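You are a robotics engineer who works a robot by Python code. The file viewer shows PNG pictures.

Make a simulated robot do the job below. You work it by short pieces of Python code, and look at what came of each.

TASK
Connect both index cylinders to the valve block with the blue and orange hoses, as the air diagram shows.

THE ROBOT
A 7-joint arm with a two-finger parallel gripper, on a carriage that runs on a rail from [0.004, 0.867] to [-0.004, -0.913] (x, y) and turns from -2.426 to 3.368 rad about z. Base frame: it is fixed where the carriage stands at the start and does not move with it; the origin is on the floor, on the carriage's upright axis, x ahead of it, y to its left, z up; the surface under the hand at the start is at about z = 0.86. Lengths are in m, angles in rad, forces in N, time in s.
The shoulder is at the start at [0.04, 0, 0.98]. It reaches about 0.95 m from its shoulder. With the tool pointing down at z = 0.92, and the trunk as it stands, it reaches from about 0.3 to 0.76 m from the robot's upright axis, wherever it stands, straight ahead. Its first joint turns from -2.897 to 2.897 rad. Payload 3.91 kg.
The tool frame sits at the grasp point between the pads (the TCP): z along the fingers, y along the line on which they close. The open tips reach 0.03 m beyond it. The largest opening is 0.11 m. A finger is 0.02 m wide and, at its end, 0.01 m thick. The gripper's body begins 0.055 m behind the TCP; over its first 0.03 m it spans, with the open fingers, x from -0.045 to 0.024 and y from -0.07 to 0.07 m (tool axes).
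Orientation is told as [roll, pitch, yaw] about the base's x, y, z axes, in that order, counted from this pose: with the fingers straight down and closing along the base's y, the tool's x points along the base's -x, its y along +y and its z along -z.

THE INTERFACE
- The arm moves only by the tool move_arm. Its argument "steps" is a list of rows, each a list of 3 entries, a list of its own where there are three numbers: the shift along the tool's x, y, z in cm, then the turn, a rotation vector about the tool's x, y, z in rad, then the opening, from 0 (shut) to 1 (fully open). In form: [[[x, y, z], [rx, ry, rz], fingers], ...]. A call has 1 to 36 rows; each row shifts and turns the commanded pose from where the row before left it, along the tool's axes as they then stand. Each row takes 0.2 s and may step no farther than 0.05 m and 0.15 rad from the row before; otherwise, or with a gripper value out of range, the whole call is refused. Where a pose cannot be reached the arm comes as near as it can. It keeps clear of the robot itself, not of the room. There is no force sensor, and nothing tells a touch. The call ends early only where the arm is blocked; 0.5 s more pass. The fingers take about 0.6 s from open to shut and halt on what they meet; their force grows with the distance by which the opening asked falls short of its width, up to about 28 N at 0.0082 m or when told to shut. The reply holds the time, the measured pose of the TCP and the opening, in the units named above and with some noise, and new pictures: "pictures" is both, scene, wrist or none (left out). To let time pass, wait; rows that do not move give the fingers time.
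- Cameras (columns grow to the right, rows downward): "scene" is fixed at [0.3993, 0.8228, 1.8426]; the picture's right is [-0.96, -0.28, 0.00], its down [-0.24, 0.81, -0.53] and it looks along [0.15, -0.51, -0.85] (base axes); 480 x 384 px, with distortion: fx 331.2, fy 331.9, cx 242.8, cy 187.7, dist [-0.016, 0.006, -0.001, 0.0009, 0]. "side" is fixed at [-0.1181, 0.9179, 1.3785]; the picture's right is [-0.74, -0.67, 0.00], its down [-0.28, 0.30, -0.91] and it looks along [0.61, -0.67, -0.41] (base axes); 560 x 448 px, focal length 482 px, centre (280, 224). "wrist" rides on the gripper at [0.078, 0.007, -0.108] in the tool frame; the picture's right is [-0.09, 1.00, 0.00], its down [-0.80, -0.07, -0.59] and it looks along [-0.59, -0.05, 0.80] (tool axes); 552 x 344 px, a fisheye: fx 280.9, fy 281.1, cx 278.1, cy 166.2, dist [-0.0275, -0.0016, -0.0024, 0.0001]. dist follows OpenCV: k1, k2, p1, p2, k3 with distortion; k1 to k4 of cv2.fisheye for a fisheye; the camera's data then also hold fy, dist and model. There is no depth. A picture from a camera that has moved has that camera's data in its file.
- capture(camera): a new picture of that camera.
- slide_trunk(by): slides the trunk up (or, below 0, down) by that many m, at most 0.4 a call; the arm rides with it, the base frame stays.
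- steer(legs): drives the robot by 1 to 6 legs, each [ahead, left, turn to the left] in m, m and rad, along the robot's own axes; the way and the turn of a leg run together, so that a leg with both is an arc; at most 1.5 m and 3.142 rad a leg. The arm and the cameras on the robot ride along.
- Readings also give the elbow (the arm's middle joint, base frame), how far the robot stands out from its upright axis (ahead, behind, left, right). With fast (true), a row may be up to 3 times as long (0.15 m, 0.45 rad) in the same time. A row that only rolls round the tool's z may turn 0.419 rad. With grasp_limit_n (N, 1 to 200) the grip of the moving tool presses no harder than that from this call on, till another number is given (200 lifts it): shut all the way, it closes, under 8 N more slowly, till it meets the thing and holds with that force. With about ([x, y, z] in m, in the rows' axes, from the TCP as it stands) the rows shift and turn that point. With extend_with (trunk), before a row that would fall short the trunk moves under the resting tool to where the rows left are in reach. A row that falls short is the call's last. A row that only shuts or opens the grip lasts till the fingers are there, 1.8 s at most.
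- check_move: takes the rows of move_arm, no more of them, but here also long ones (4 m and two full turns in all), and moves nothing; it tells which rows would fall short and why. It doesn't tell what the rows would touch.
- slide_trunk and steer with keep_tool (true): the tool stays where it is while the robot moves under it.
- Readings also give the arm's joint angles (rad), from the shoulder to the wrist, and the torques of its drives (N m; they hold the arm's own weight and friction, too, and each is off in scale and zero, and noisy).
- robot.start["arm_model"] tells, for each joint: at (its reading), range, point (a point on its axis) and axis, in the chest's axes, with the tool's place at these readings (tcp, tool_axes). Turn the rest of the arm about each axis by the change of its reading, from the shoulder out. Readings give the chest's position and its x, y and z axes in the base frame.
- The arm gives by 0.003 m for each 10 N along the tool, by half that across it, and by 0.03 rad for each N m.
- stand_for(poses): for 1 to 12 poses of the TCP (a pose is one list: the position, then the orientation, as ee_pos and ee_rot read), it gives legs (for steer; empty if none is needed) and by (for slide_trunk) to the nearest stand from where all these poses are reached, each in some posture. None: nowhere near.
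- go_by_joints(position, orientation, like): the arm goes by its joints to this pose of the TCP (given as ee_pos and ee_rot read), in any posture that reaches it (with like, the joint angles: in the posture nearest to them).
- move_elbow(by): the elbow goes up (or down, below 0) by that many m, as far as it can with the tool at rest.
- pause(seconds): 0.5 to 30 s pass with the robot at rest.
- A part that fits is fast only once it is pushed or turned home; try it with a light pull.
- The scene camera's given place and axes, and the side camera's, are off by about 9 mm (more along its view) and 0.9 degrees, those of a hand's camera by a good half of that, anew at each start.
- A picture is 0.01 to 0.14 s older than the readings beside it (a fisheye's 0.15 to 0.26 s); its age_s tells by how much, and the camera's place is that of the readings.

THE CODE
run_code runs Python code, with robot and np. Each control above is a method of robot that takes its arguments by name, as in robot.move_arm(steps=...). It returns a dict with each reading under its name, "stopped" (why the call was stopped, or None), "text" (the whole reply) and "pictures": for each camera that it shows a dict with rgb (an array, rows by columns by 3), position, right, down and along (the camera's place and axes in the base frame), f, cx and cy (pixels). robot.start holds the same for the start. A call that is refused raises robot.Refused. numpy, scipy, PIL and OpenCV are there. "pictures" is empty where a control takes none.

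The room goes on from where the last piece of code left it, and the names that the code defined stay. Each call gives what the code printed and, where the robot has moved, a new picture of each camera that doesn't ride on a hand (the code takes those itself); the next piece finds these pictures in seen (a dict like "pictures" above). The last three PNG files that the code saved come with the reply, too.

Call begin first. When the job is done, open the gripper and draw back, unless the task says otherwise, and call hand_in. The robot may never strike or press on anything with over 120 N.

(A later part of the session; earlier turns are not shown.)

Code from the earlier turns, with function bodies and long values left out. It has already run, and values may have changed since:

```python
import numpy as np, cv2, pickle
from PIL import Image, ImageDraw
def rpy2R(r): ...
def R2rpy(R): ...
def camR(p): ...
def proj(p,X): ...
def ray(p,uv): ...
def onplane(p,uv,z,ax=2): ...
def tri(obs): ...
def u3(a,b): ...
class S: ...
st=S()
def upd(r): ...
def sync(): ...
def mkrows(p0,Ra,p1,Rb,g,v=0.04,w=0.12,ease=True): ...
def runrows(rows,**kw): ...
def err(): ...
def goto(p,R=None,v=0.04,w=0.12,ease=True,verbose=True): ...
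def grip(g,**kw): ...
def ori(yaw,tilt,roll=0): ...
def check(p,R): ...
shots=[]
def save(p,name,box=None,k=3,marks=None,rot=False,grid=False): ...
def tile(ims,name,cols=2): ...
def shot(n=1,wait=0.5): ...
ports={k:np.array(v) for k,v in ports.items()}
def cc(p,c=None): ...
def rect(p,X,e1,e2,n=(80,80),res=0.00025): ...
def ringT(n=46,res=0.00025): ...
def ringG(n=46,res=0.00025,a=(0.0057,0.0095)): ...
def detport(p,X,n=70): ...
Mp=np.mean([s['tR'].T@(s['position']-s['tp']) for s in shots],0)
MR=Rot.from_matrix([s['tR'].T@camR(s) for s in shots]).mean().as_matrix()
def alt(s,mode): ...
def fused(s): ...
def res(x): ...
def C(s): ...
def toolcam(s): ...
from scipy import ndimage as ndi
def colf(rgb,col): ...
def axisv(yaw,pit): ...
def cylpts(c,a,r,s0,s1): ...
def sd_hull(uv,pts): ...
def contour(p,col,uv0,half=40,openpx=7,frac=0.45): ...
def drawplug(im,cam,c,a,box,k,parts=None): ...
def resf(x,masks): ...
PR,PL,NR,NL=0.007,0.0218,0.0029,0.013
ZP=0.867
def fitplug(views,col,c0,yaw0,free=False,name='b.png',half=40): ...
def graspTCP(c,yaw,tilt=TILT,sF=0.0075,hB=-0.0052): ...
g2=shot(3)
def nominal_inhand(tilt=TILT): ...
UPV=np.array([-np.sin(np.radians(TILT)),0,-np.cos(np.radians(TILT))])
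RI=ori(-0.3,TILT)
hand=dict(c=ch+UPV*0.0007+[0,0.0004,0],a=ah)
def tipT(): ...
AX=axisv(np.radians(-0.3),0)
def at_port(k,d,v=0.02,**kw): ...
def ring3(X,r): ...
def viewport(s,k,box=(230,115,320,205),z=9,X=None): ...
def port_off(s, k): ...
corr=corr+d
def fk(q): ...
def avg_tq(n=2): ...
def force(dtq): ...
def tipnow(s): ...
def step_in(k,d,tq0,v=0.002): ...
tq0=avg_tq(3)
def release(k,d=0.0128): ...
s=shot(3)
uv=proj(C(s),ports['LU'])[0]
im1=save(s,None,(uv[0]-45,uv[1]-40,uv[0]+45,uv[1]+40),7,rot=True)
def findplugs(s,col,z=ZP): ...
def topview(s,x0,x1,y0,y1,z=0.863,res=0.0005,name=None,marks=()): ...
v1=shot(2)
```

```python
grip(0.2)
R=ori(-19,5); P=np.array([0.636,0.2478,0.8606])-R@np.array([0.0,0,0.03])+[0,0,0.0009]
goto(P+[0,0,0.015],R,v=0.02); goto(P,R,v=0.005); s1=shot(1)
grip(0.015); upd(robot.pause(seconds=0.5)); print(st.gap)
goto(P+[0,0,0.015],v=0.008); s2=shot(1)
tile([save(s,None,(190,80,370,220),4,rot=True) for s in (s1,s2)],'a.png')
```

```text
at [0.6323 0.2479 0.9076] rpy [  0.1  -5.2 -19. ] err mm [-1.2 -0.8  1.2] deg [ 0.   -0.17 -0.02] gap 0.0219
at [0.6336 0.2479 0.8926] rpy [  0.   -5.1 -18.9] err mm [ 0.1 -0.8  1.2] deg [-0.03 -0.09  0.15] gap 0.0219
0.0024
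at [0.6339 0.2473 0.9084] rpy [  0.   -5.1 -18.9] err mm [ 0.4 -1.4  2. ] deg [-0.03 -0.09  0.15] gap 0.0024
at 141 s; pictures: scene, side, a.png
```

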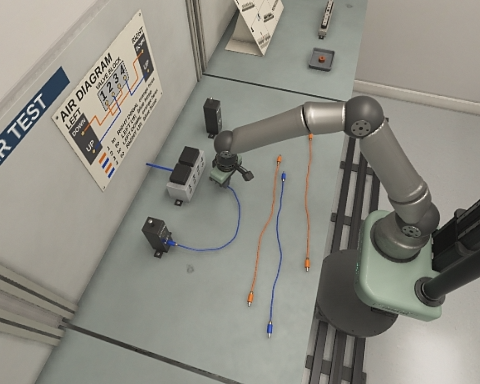

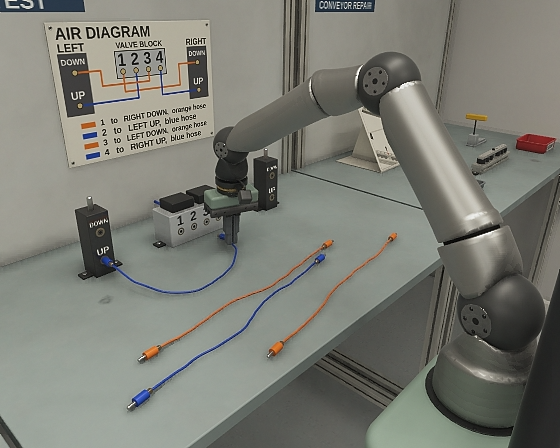

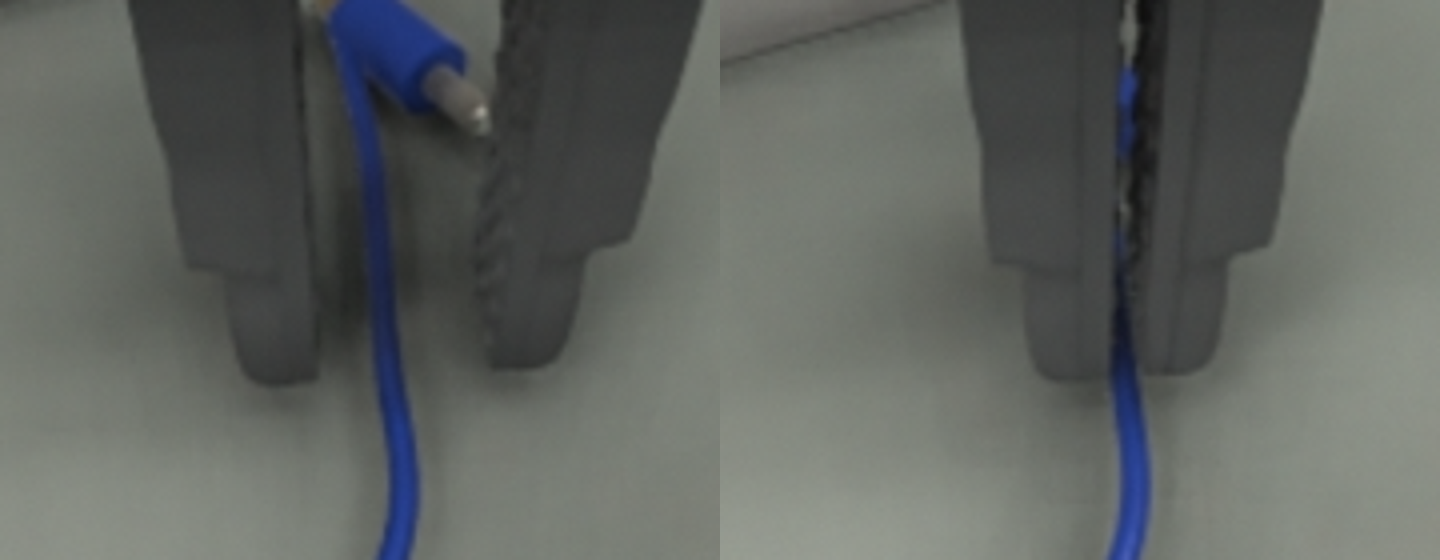

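```python
def cap(c,n=1):
    ps=[robot.capture(camera=c)['pictures'][c] for i in range(n)]; p=dict(ps[-1]); p['rgb']=np.mean([q['rgb'] for q in ps],0).round().astype(np.uint8); return p
goto(P+[-0.015,0,0.075],v=0.012); a=cap('side'); a2=cap('scene')
goto(P+[-0.06,0.0,0.03],v=0.01); b=cap('side'); b2=cap('scene')
tile([save(a,None,(160,170,300,290),5),save(b,None,(160,170,300,290),5),save(a2,None,(160,130,300,250),5),save(b2,None,(160,130,300,250),5)],'a.png')
```

```text
at [0.6174 0.2474 0.9686] rpy [  0.   -5.1 -18.9] err mm [-1.1 -1.3  2.2] deg [-0.03 -0.09  0.15] gap 0.0024
at [0.5725 0.2473 0.9219] rpy [  0.   -5.1 -18.9] err mm [-1.  -1.4  0.5] deg [-0.03 -0.09  0.15] gap 0.0024
at 146 s; pictures: scene, side, a.png
```

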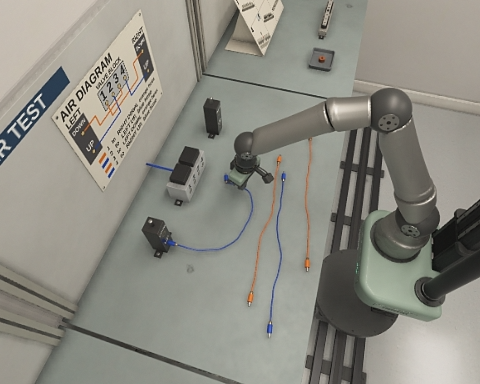

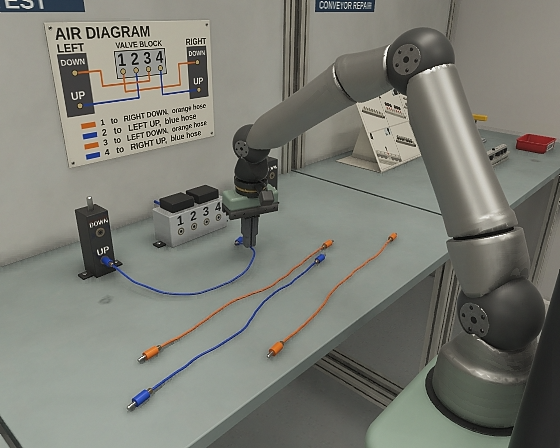

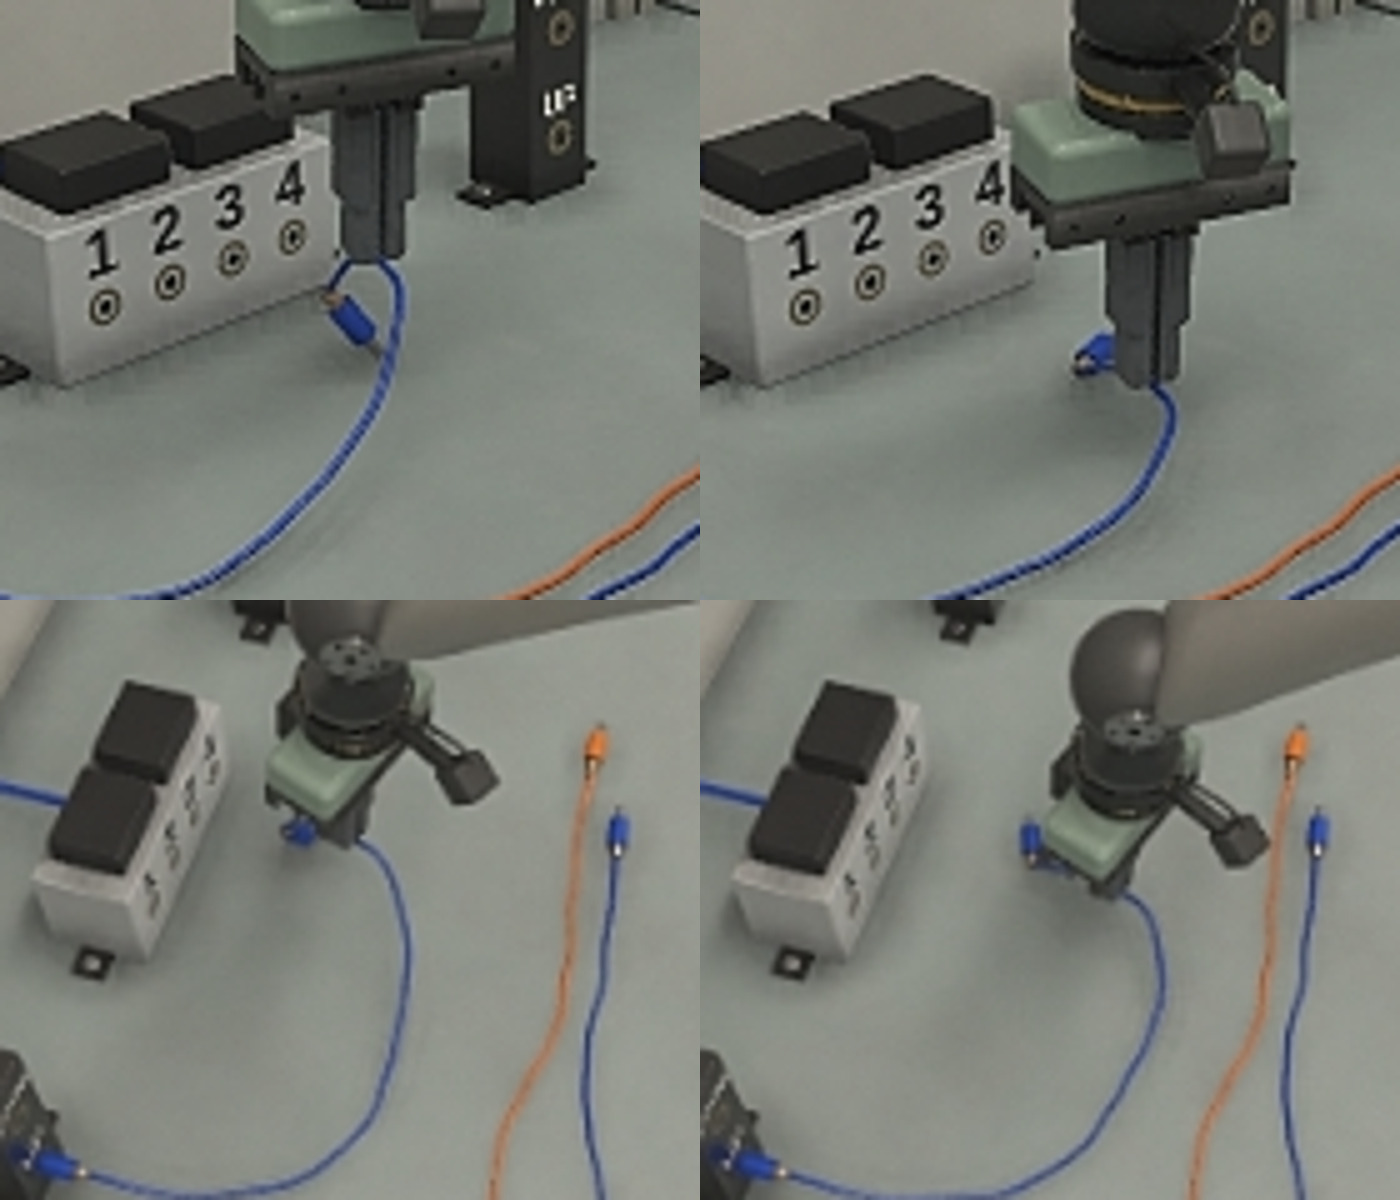

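```python
goto(P+[-0.095,0.005,0.004],v=0.008); grip(0.2); goto(st.cp+[0,0,0.05],v=0.015); grip(0.8)
goto([0.57,0.23,0.96],ori(0,10)); v1=shot(2)
topview(v1,0.50,0.72,0.12,0.40,res=0.0003,name='a.png'); print(findplugs(v1,'b'))
```

```text
at [0.5379 0.2522 0.8984] rpy [  0.1  -5.2 -19. ] err mm [-0.6 -1.5  3. ] deg [ 0.04 -0.24  0.05] gap 0.0024
at [0.5372 0.2533 0.9483] rpy [  0.1  -5.2 -18.9] err mm [-1.3 -0.4  2.9] deg [ 0.   -0.17  0.1 ] gap 0.0219
at [0.5702 0.2286 0.9625] rpy [ -0.3 -10.1   0.1] err mm [ 0.2 -1.4  2.5] deg [-0.34 -0.08 -0.  ] gap 0.0881
[array([0.6239, 0.2236, 0.867 ]), array([0.7743, 0.5545, 0.867 ])]
at 153 s; pictures: scene, side, a.png
```

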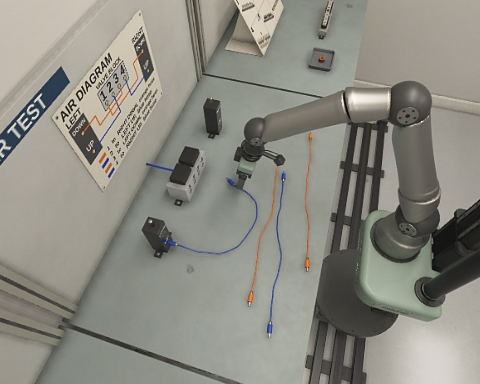

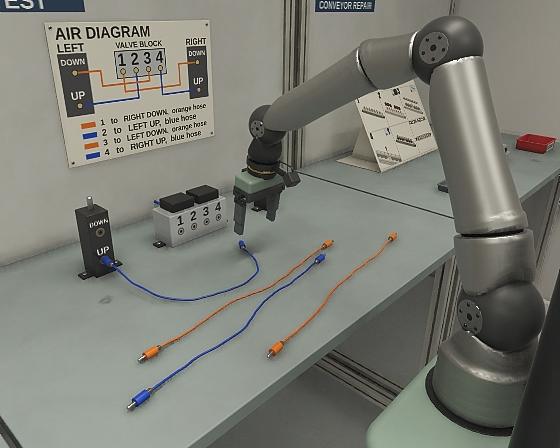

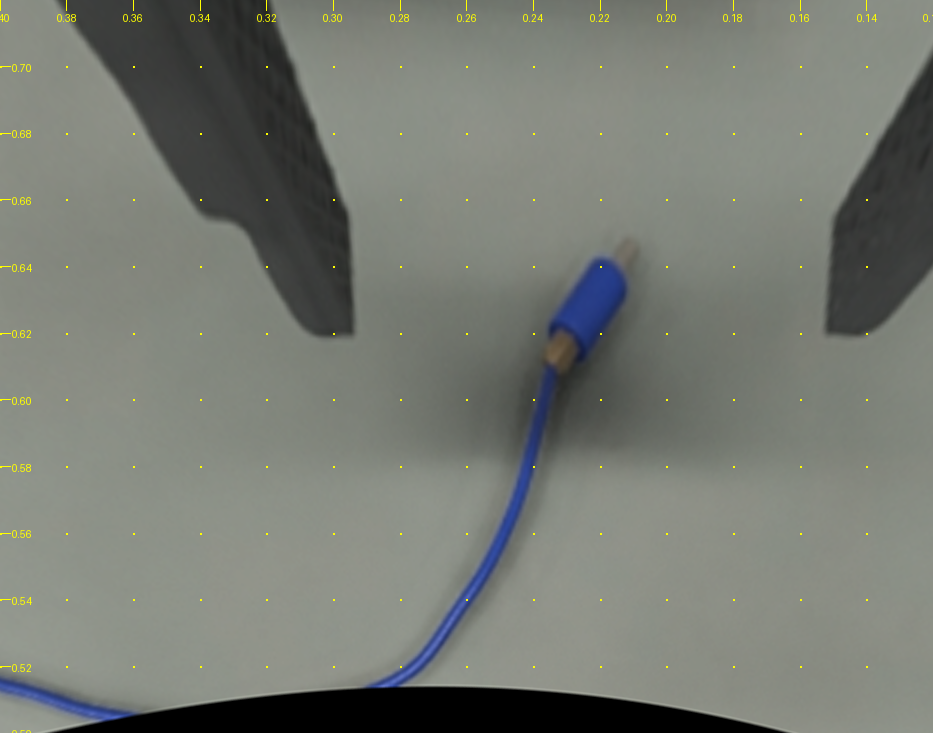

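```python
def tcp_obs(s):
    out=[]
    for m in ['cam','meas']:
        x=alt(s,m); R=camR(x)@MR.T; out.append(x['position']-R@Mp)
    return 0.6*out[0]+0.4*out[1]
def fshot(n=2,gain=0.5):
    s=shot(n); e=tcp_obs(s)-st.cp; st.cp=st.cp+gain*e; s['cp']=st.cp.copy(); return s
print([((tcp_obs(s)-s['cp'])*1000).round(1) for s in shots[-6:]])
def approach(col,c0,yaw0,side=40,g=0.3):
    grip(0.55)
    c0=np.array([c0[0],c0[1],ZP])
    p,R=graspTCP(c0,yaw0); goto(p+[0,0,0.045],R,verbose=False); v2=fshot()
    c,yaw,_=fitplug([v2],col,c0,yaw0)
    grip(g)
    p,R=graspTCP(c,yaw); goto(p+[0,0,0.014],R,v=0.015,verbose=False); v3=fshot()
    c,yaw,_=fitplug([v3,v2],col,c,yaw)
    save(v3,'a.png',(170,60,390,220),4,rot=True)
    return c,yaw
def take(col,c,yaw):
    p,R=graspTCP(c,yaw); goto(p+[0,0,0.003],R,v=0.005,verbose=False); fshot(1)
    goto(p,R,v=0.003); v4=fshot()
    grip(0.16); grip(0.0); g1=shot(2); print('gap',st.gap)
    goto(st.cp+[0,0,0.035],v=0.012); g2=fshot(3)
    box=(235,110,325,190)
    tile([drawplug(save(s,None,box,6),toolcam(s),HAND0['c'],HAND0['a'],box,6).rotate(180) for s in (v4,g1,g2)],'a.png',3)
    return v4,g1,g2
HAND0=dict(c=hand['c'].copy(),a=hand['a'].copy()); REF=g2
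c,yaw=approach('b',[0.623,0.2235],-33)
```

```text
[array([-0. , -0.5,  1.6]), array([ 0.2, -0.2,  1.3]), array([-0.3, -0.5,  1.3]), array([-0.1, -1.7,  2.2]), array([-0.2, -2. ,  1.6]), array([ 0.5, -1.5,  2.4])]
plug [0.6235 0.2244 0.867 ] yaw,pitch [-33.8  -0. ] rms 0.41
plug [0.6241 0.2239 0.867 ] yaw,pitch [-33.7   0. ] rms 0.71
at 159 s; pictures: scene, side, b.png, a.png
```

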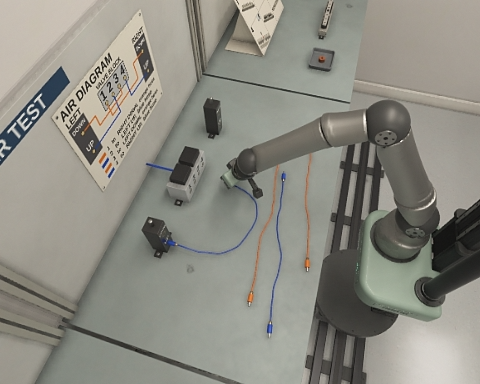

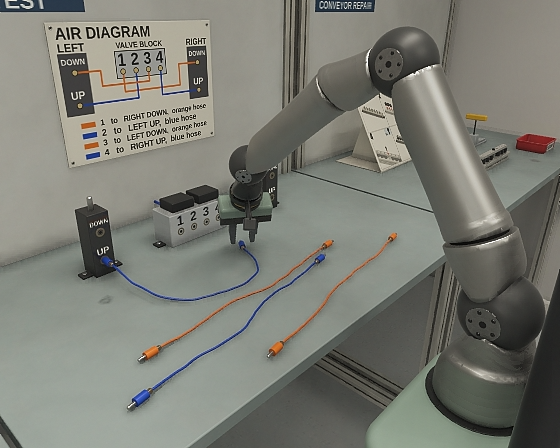

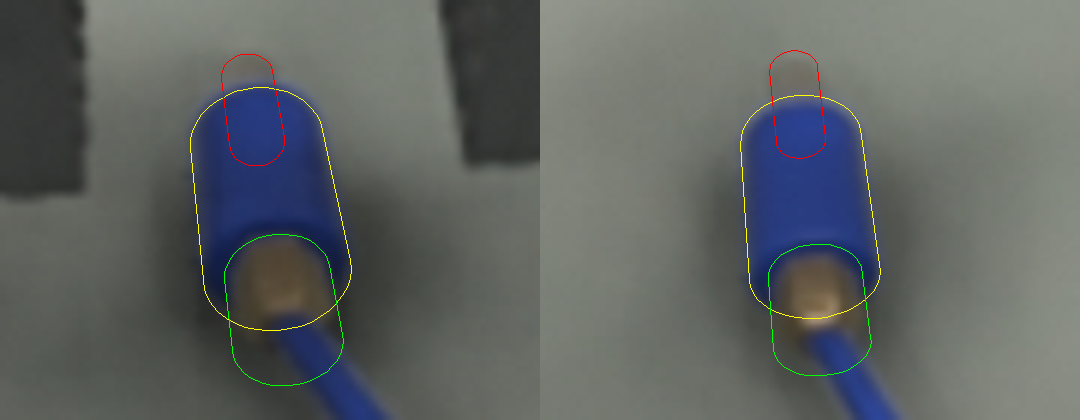

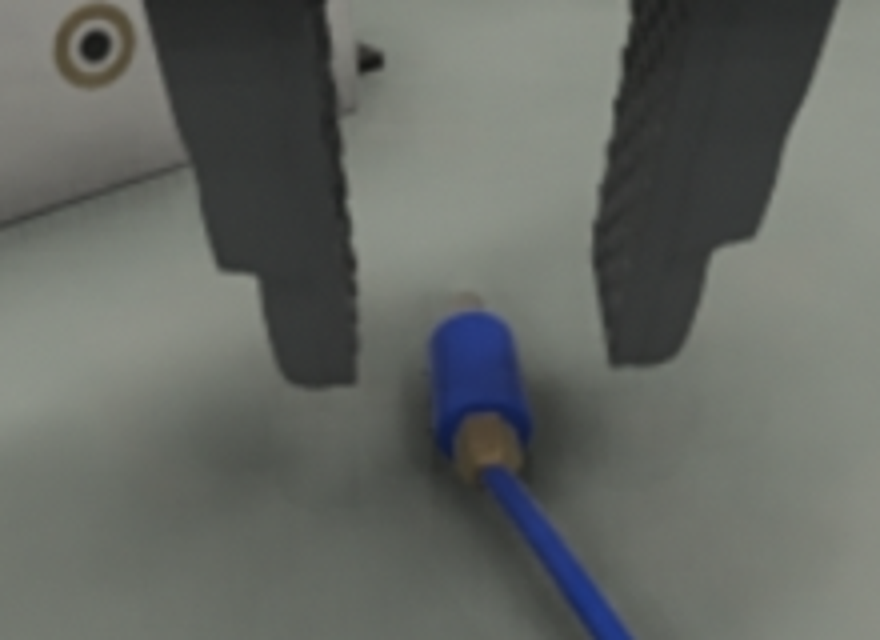

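```python
v4,g1,g2=take('b',c,yaw)
```

```text
at [0.612  0.2322 0.8928] rpy [ -0.1 -25.3 -33.8] err mm [-0.3  0.3 -0.4] deg [-0.19 -0.19 -0.11] gap 0.0329
gap 0.0125
at [0.611  0.2316 0.9279] rpy [ -0.1 -25.3 -33.8] err mm [-1.1 -0.2 -0.5] deg [-0.19 -0.19 -0.11] gap 0.0125
at 166 s; pictures: scene, side, a.png
```

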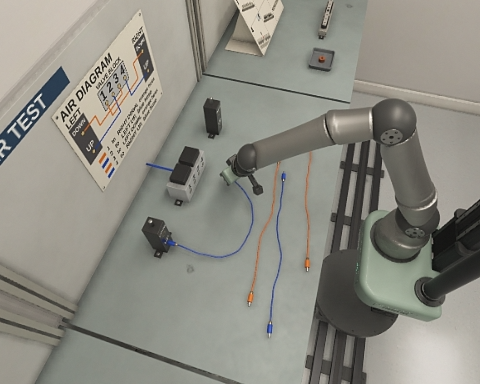

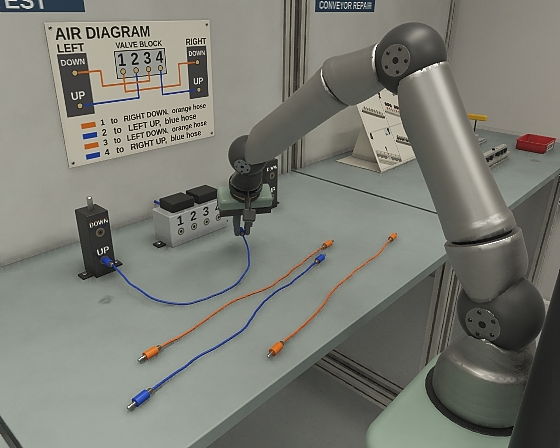

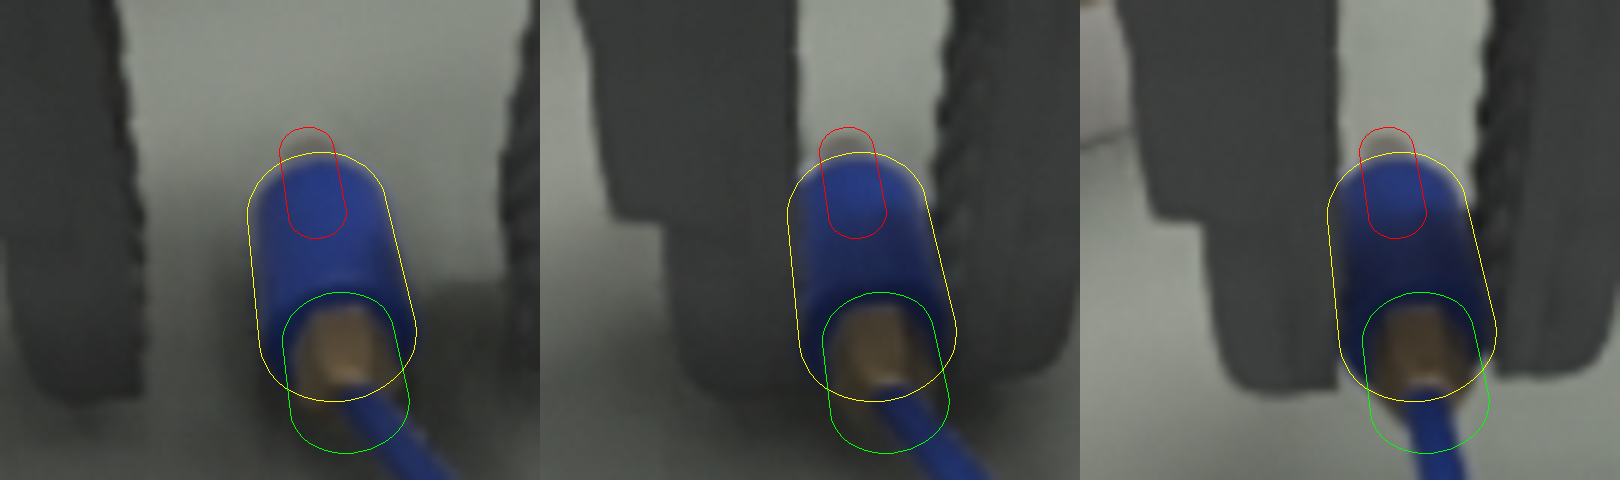

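```python
def front_edge(s,col):
    tc=toolcam(s); out=[]
    t=np.arange(-0.004,0.0041,0.0001)
    f=colf(s['rgb'],col)
    for y in (-0.0015,0,0.0015):
        P=HAND0['c']+HAND0['a']*PL/2+UPV*np.sqrt(PR**2-y*y)+np.array([0,y,0])+t[:,None]*UPV
        uv=proj(tc,P); pr=ndi.map_coordinates(f,[uv[:,1],uv[:,0]],order=3)
        hi=pr[:15].mean(); lo=pr[-12:].mean(); m=(hi+lo)/2
        i=np.nonzero(pr>m)[0].max(); out.append(t[i])
    return np.mean(out)
def set_hand(s,col):
    e=front_edge(s,col); print('front edge offset mm',round(e*1000,2))
    hand['c']=HAND0['c']+UPV*(e-E_REF); hand['a']=HAND0['a']
E_REF=front_edge(REF,'b'); print(E_REF)
set_hand(g2,'b')
def lineup(k):
    global corr,tq0
    corr=np.zeros(3)
    at_port(k,-0.035,verbose=False); s0=fshot(2); port_off(s0,k)
    at_port(k,-0.014,v=0.008,verbose=False); s1=fshot(3); d=port_off(s1,k); corr=corr+d
    at_port(k,-0.007,v=0.004,verbose=False); s2=shot(3); d=port_off(s2,k); corr=corr+0.7*d
    tq0=avg_tq(3)
    tile([viewport(s,k,z=6) for s in (s0,s1,s2)],'a.png',3)
goto([0.64,0.27,0.94],RI,v=0.02)
lineup('p2')
```

```text
0.00023333333333332615
front edge offset mm -0.8
at [0.6397 0.2701 0.9405] rpy [ -0.2 -25.1  -0.1] err mm [-0.3  0.1  0.5] deg [-0.21 -0.09  0.09] gap 0.0125
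p2 seen-pred mm [-0.29 -1.48] port-tip lateral mm [-0.   -0.37  1.06] dist 35.8 rms 5.6
p2 seen-pred mm [-0.82 -1.12] port-tip lateral mm [0.   0.6  1.27] dist 12.1 rms 4.5
p2 seen-pred mm [-0.3  -1.22] port-tip lateral mm [0.   0.25 0.22] dist 7.4 rms 3.6
at 174 s; pictures: scene, side, a.png
```

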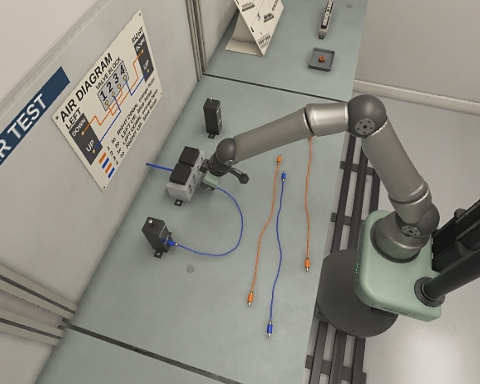

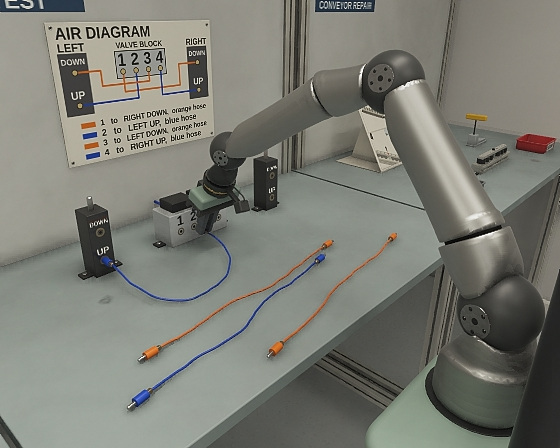

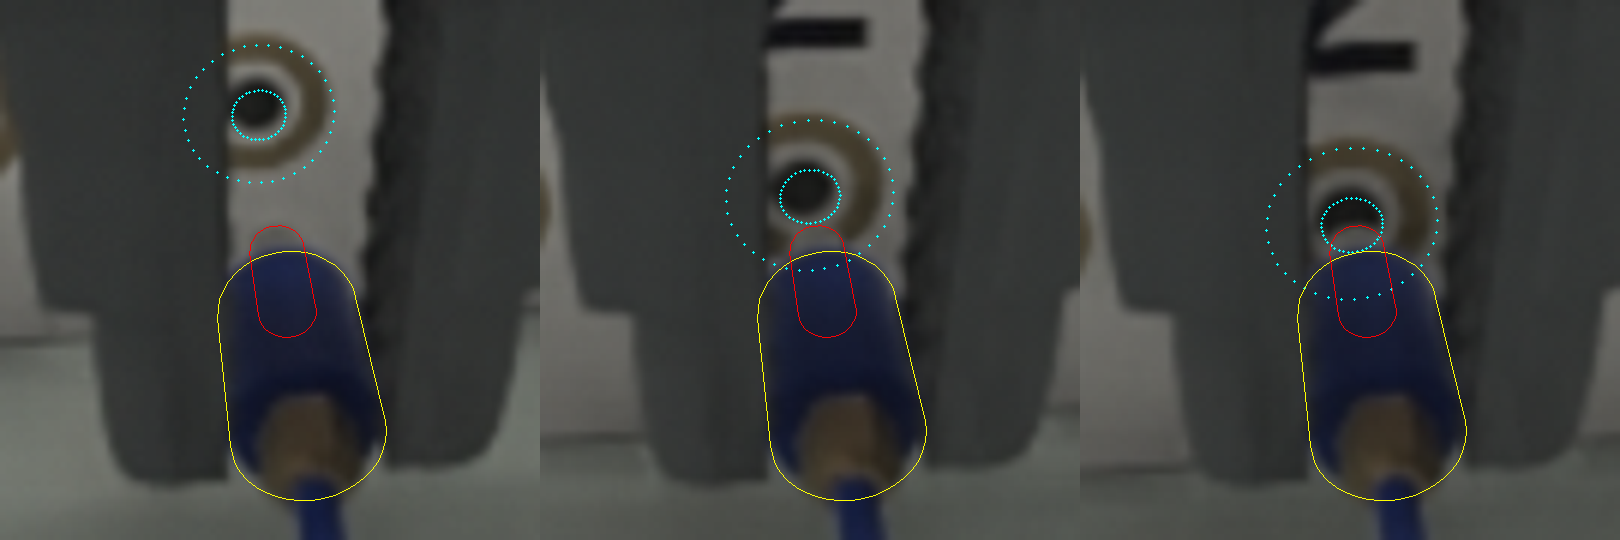

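```python
def insert(k):
    S_=[]; ok=False
    for d in (-0.003,0.001,0.004,0.007,0.010,0.013,0.016,0.018,0.020,0.0215,0.023):
        s=step_in(k,d,tq0,v=0.0015); S_.append(s); F=force(st.tq-tq0); dep=(tipnow(s)-ports[k])@AX
        if F[0]>10 and dep<0.004: print('JAM at mouth'); break
        if F[0]>19: ok=dep>0.0105; break
    if ok:
        z=dep; 
        for d in (z+0.002,z-0.001,z-0.0032,z): S_.append(step_in(k,d,tq0))
    else: print('NOT OK')
    tile([viewport(s,k,z=3) for s in S_],'a.png',5)
    return ok,dep
ok,dep=insert('p2')
```

```text
d  -3.0 tip-port [-3.7  0.8  1.5] F [-0.1  0.1  0.9] rot [-0.21 -0.09 -0.03] gap 0.0125 fk [729.3  14.6 -82.9]
d   1.0 tip-port [0.3 0.1 1.8] F [-0.   0.1  0.4] rot [-0.21 -0.09 -0.03] gap 0.0125 fk [733.6  14.1 -83.2]
d   4.0 tip-port [ 2.3 -0.5  0.6] F [1.9 1.4 1.3] rot [-0.31  0.08 -0.02] gap 0.0125 fk [736.8  13.4 -83.5]
d   7.0 tip-port [5.7 0.7 1.7] F [2.7 2.8 1.2] rot [-0.31  0.08 -0.07] gap 0.0125 fk [739.2  13.4 -84. ]
d  10.0 tip-port [ 7.6 -0.1  1.6] F [6.7 2.4 1.6] rot [-0.26  0.42 -0.11] gap 0.0125 fk [740.8  13.9 -84.3]
d  13.0 tip-port [8.5 0.1 1. ] F [11.1  1.3  1.6] rot [-0.31  0.71 -0.19] gap 0.0125 fk [742.7  14.2 -83.2]
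d  16.0 tip-port [11.9 -0.1  0.9] F [10.7  2.4  2.7] rot [-0.26  0.65 -0.11] gap 0.0125 fk [746.   14.6 -83.7]
d  18.0 tip-port [12.7  0.5  0.3] F [13.3  1.9  1.5] rot [-0.26  0.77 -0.05] gap 0.0125 fk [747.1  14.  -84.7]
d  20.0 tip-port [13.1  0.1  0.4] F [16.7  2.1  0.7] rot [-0.36  0.94 -0.04] gap 0.0125 fk [747.9  14.4 -84.2]
d  21.5 tip-port [13.1 -0.   0.3] F [22.9  1.9  0.6] rot [-0.2   1.34 -0.02] gap 0.0125 fk [748.1  14.7 -85.1]
d  15.1 tip-port [13.4 -0.2  0.2] F [6.5 2.1 2.5] rot [-0.36  0.42 -0.21] gap 0.0125 fk [747.   14.3 -83.9]
d  12.1 tip-port [12.5 -0.3  0.8] F [-2.2  2.6  3.2] rot [-0.26 -0.09 -0.17] gap 0.0125 fk [745.8  14.4 -84.7]
d   9.9 tip-port [12.   0.2  0.3] F [-10.2   3.    3.5] rot [-0.21 -0.61 -0.03] gap 0.0125 fk [745.3  13.8 -83.7]
d  13.1 tip-port [12.6 -0.3  0.8] F [-0.2  2.8  3.2] rot [-0.26 -0.04 -0.05] gap 0.0125 fk [746.2  13.9 -84.3]
at 197 s; pictures: scene, side, a.png
```

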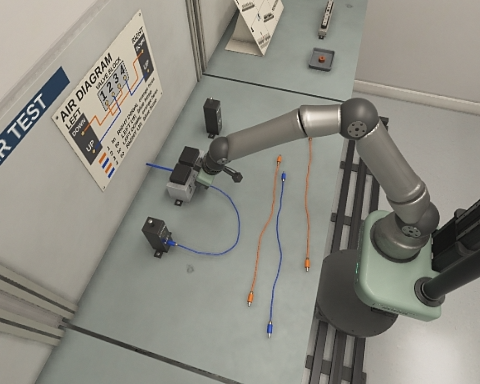

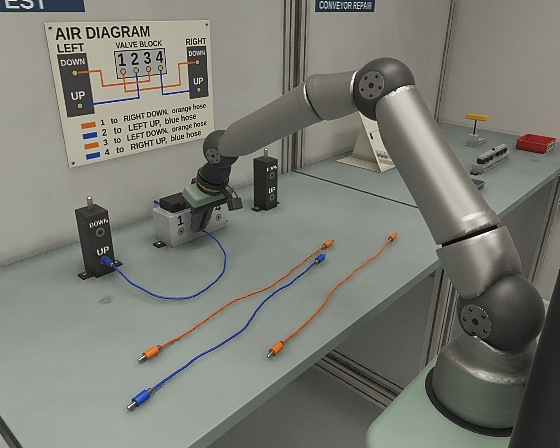

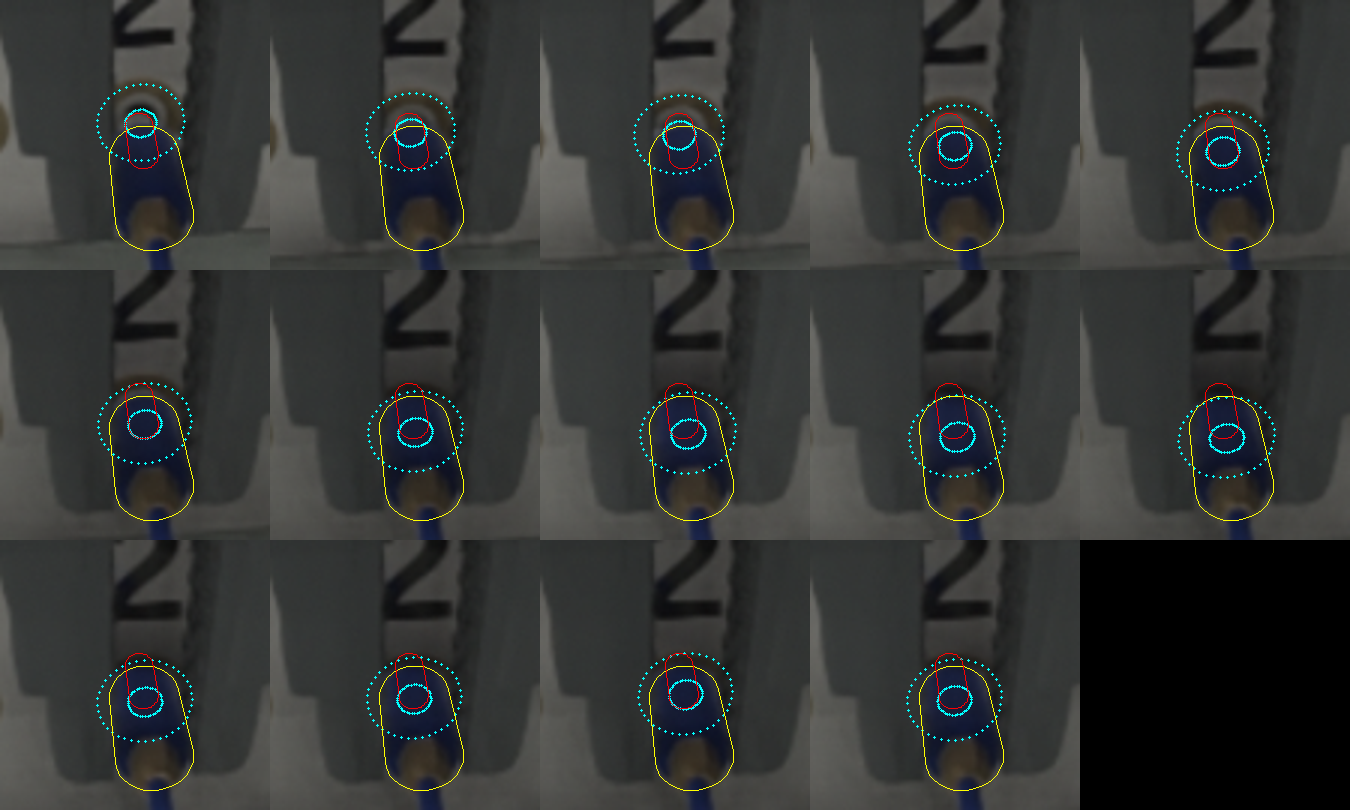

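```python
release('p2',dep)
goto([0.60,0.30,1.0],ori(0,25)); s=fshot(2); save(s,'c.png',k=2,rot=True)
goto([0.46,0.54,0.98],ori(80,25)); v1=fshot(2); f=findplugs(v1,'o'); print(f)
c0=min(f,key=lambda X:np.linalg.norm(X[:2]-[0.45,0.59]))
c,yaw=approach('o',c0,95)
print(st.q)
```

```text
at [0.6885 0.2738 0.9678] rpy [ -0.3 -25.   -0.2] err mm [-0.9  0.1 -0.2] deg [-0.26 -0.04 -0.05] gap 0.0248
at [0.5989 0.2996 0.9996] rpy [ -0.3 -25.    0.1] err mm [-1.1 -0.4 -0.4] deg [-0.26 -0.04 -0.01] gap 0.0248
at [0.4584 0.5401 0.9792] rpy [ -0.3 -24.8  80.2] err mm [-1.6  0.1 -0.8] deg [-0.23 -0.22  0.09] gap 0.0248
[array([0.4506, 0.588 , 0.867 ])]
plug [0.4507 0.5886 0.867 ] yaw,pitch [93.9 -0. ] rms 0.46
plug [0.4508 0.5879 0.867 ] yaw,pitch [93.9 -0. ] rms 0.59
[ 0.302  0.681  1.079  1.913 -0.36   0.651 -0.785]
at 212 s; pictures: scene, side, c.png, b.png, a.png
```

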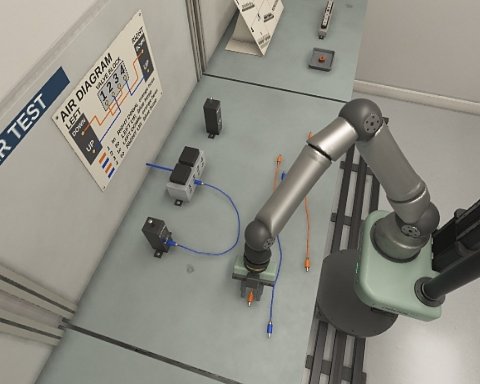

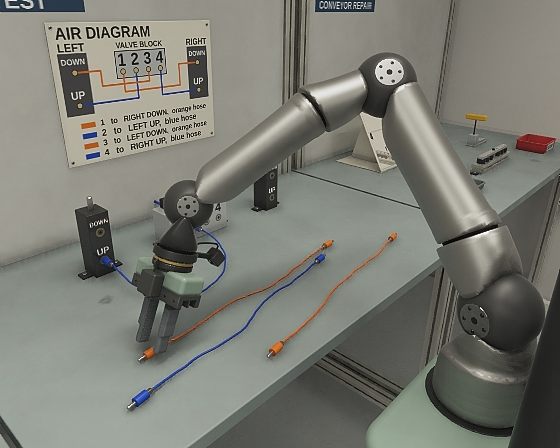

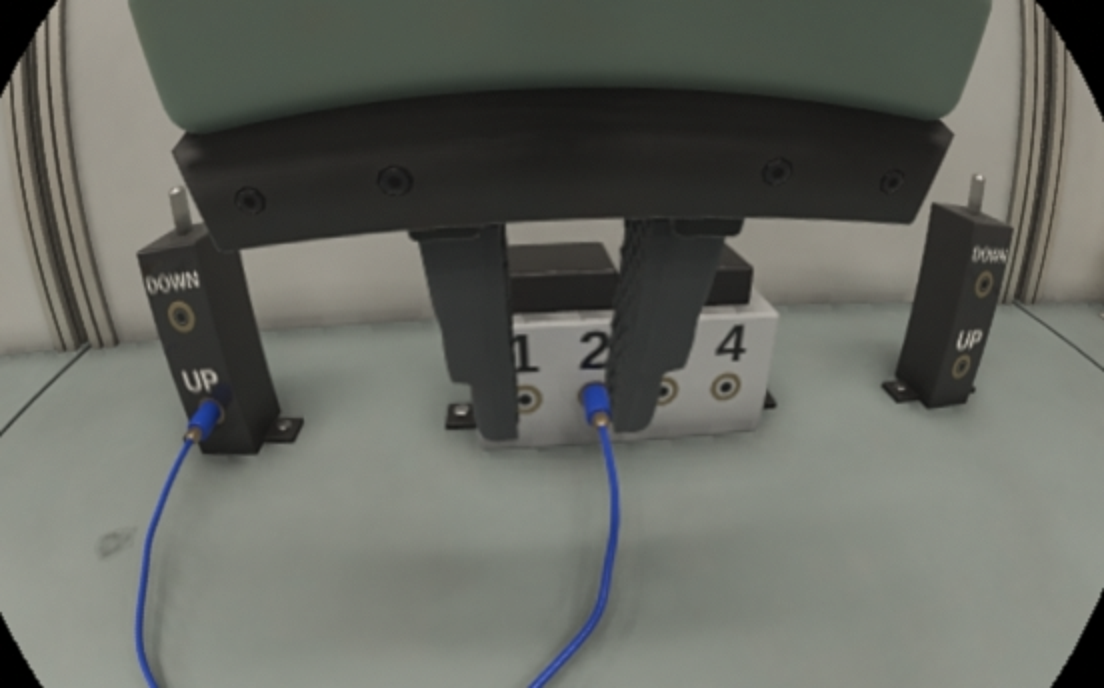

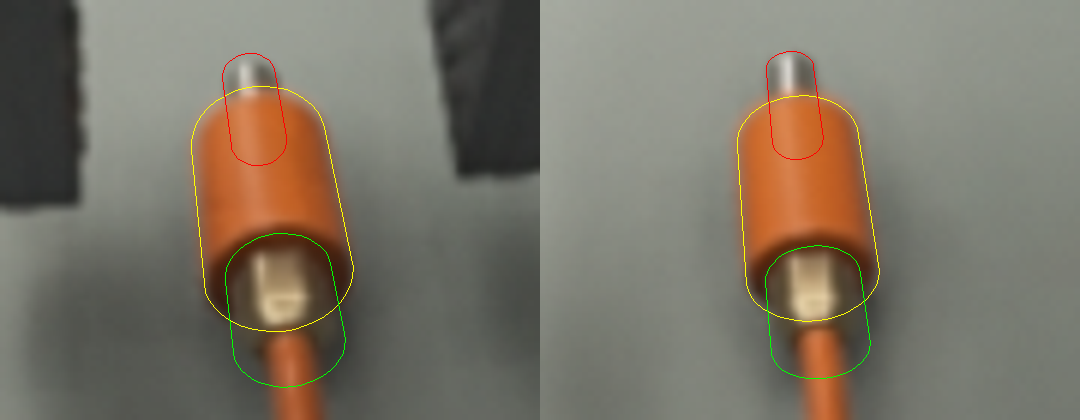

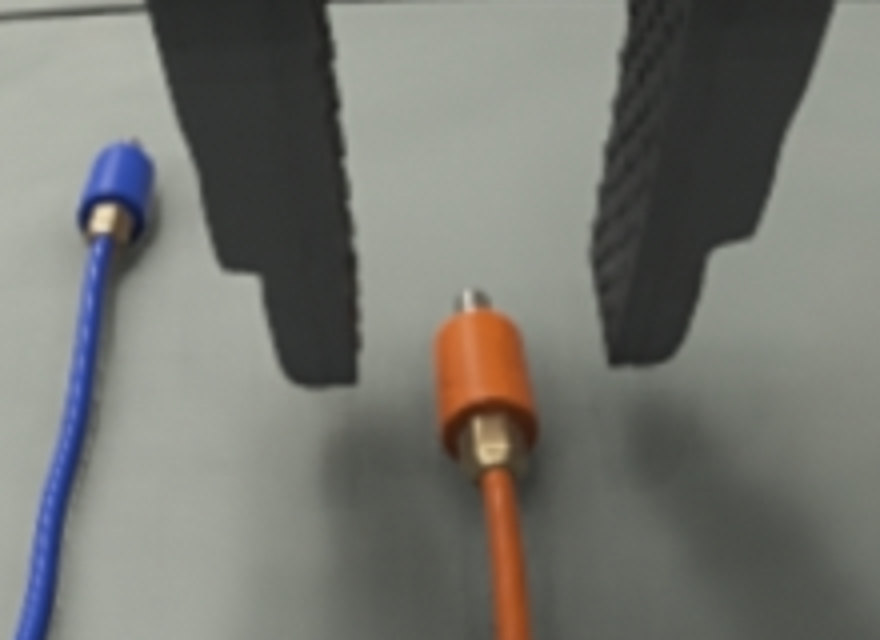

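```python
v4,g1,g2=take('o',c,yaw); import shutil; shutil.copy('a.png','c.png')
set_hand(g2,'o')
goto([0.54,0.56,0.99],ori(55,25),v=0.02,w=0.08)
goto([0.63,0.515,0.995],RI,v=0.02,w=0.08)
lineup('LD')
```

```text
at [0.4531 0.5727 0.8933] rpy [ -0.1 -24.9  94.4] err mm [ 1.3 -1.   0.1] deg [-0.07 -0.11  0.43] gap 0.0324
gap 0.0122
at [0.4521 0.5719 0.9289] rpy [ -0.2 -24.9  93.9] err mm [ 0.2 -1.3  0.3] deg [-0.07 -0.16 -0.05] gap 0.0122
front edge offset mm 0.07
at [0.5402 0.56   0.9898] rpy [ -0.5 -25.1  55.2] err mm [ 0.2 -0.  -0.2] deg [-0.16 -0.4   0.04] gap 0.0122
at [0.6296 0.5158 0.9965] rpy [  0.1 -25.   -0.3] err mm [-0.4  0.8  1.5] deg [ 0.05  0.02 -0.02] gap 0.0122
LD seen-pred mm [ 0.52 -0.12] port-tip lateral mm [-0.   -0.63 -0.81] dist 35.5 rms 4.8
LD seen-pred mm [0.78 0.14] port-tip lateral mm [-0.   -0.52  0.37] dist 14.3 rms 4.8
LD seen-pred mm [ 0.89 -0.76] port-tip lateral mm [-0.   -0.5  -0.09] dist 6.8 rms 5.2
at 231 s; pictures: scene, side, c.png, a.png
```

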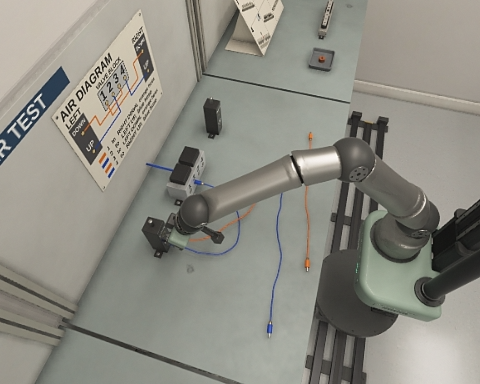

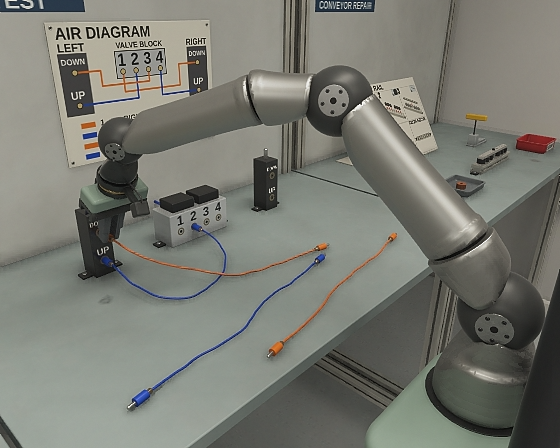

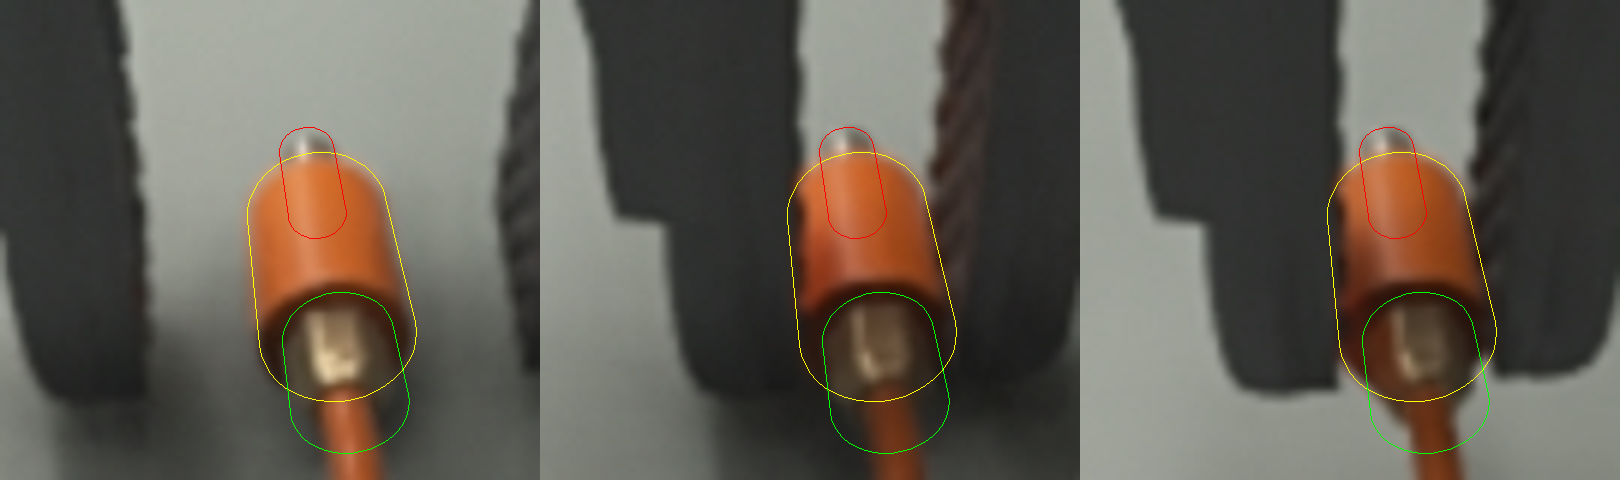

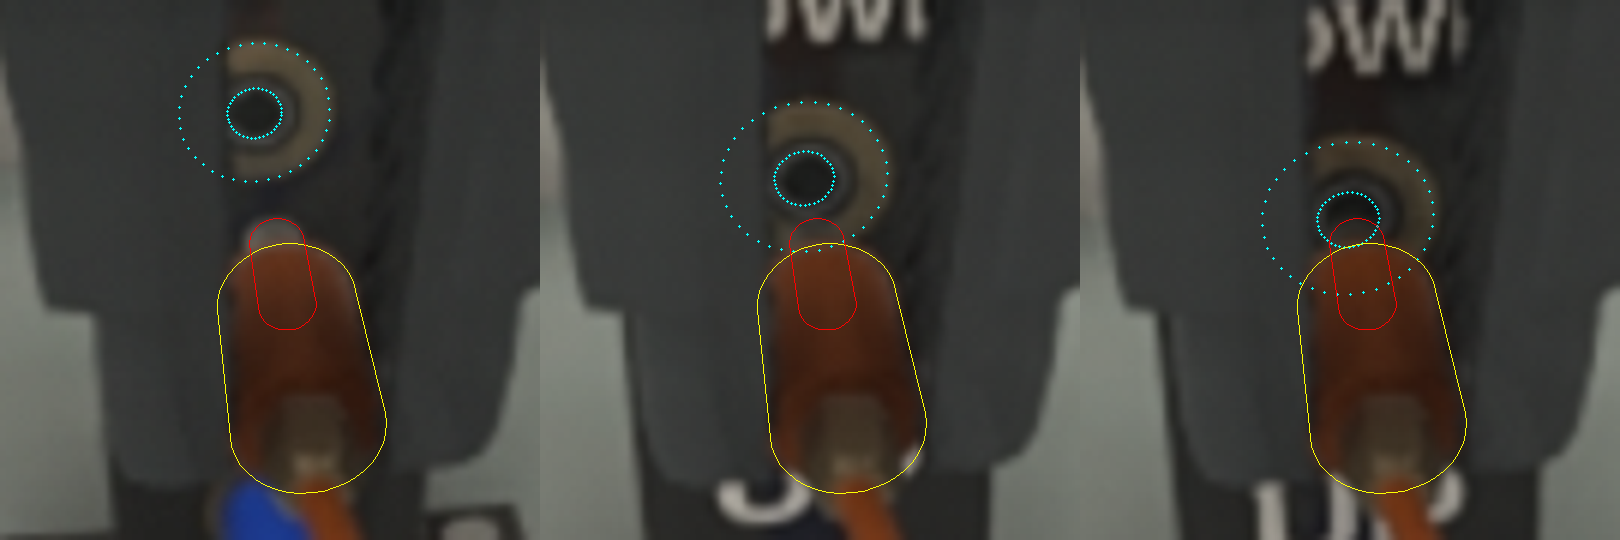

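```python
ok,dep=insert('LD')
```

```text
d  -3.0 tip-port [-3.8 -0.5  0.1] F [ 0.1 -0.6  0.2] rot [0.   0.02 0.01] gap 0.0122 fk [732.9 244.8 -20.5]
d   1.0 tip-port [ 2.1 -0.8 -0.3] F [0.6 0.3 2. ] rot [-0.05  0.25 -0.01] gap 0.0122 fk [737.  244.8 -21.6]
d   4.0 tip-port [ 3.5 -0.1  0.1] F [4.6 1.6 1.7] rot [-0.1   0.42 -0.09] gap 0.0122 fk [739.  245.3 -21.8]
d   7.0 tip-port [ 6.4 -0.7 -0. ] F [3.7 0.9 0.4] rot [0.   0.25 0.01] gap 0.0122 fk [741.9 244.3 -22. ]
d  10.0 tip-port [ 6.9 -0.7 -0.6] F [9.4 1.3 1.4] rot [-0.1   0.65 -0.15] gap 0.0122 fk [743.5 244.5 -21.7]
d  13.0 tip-port [ 8.8 -0.6  0.7] F [14.7  1.1  2. ] rot [-0.05  0.94 -0.01] gap 0.0122 fk [745.4 243.8 -22.5]
d  16.0 tip-port [13.1 -0.4 -0.1] F [12.   0.7  1.8] rot [-0.1   0.76  0.02] gap 0.0122 fk [748.8 244.4 -21.6]
d  18.0 tip-port [12.8 -0.3  0.7] F [15.8  0.7  1.3] rot [-0.05  0.99 -0.07] gap 0.0122 fk [749.7 244.1 -21.9]
d  20.0 tip-port [12.7 -0.2 -0.1] F [20.9  2.2  0.9] rot [-0.2   1.28 -0.02] gap 0.0122 fk [749.4 244.6 -23.1]
d  14.7 tip-port [13.  -0.6  0.5] F [10.4  1.2  2.4] rot [-0.05  0.82 -0.01] gap 0.0122 fk [748.8 245.6 -21.4]
d  11.7 tip-port [11.6 -0.5 -0.1] F [ 0.2 -0.3  0.7] rot [0.05 0.13 0.15] gap 0.0122 fk [748.6 244.9 -21.9]
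d   9.5 tip-port [13.3 -1.   1.1] F [-7.9 -0.6  2.2] rot [-0.   -0.32  0.01] gap 0.0122 fk [747.9 245.  -20.1]
d  12.7 tip-port [13.2 -0.   0.4] F [2.8 0.6 2. ] rot [0.   0.31 0.07] gap 0.0122 fk [748.6 244.4 -21.2]
at 252 s; pictures: scene, side, a.png
```

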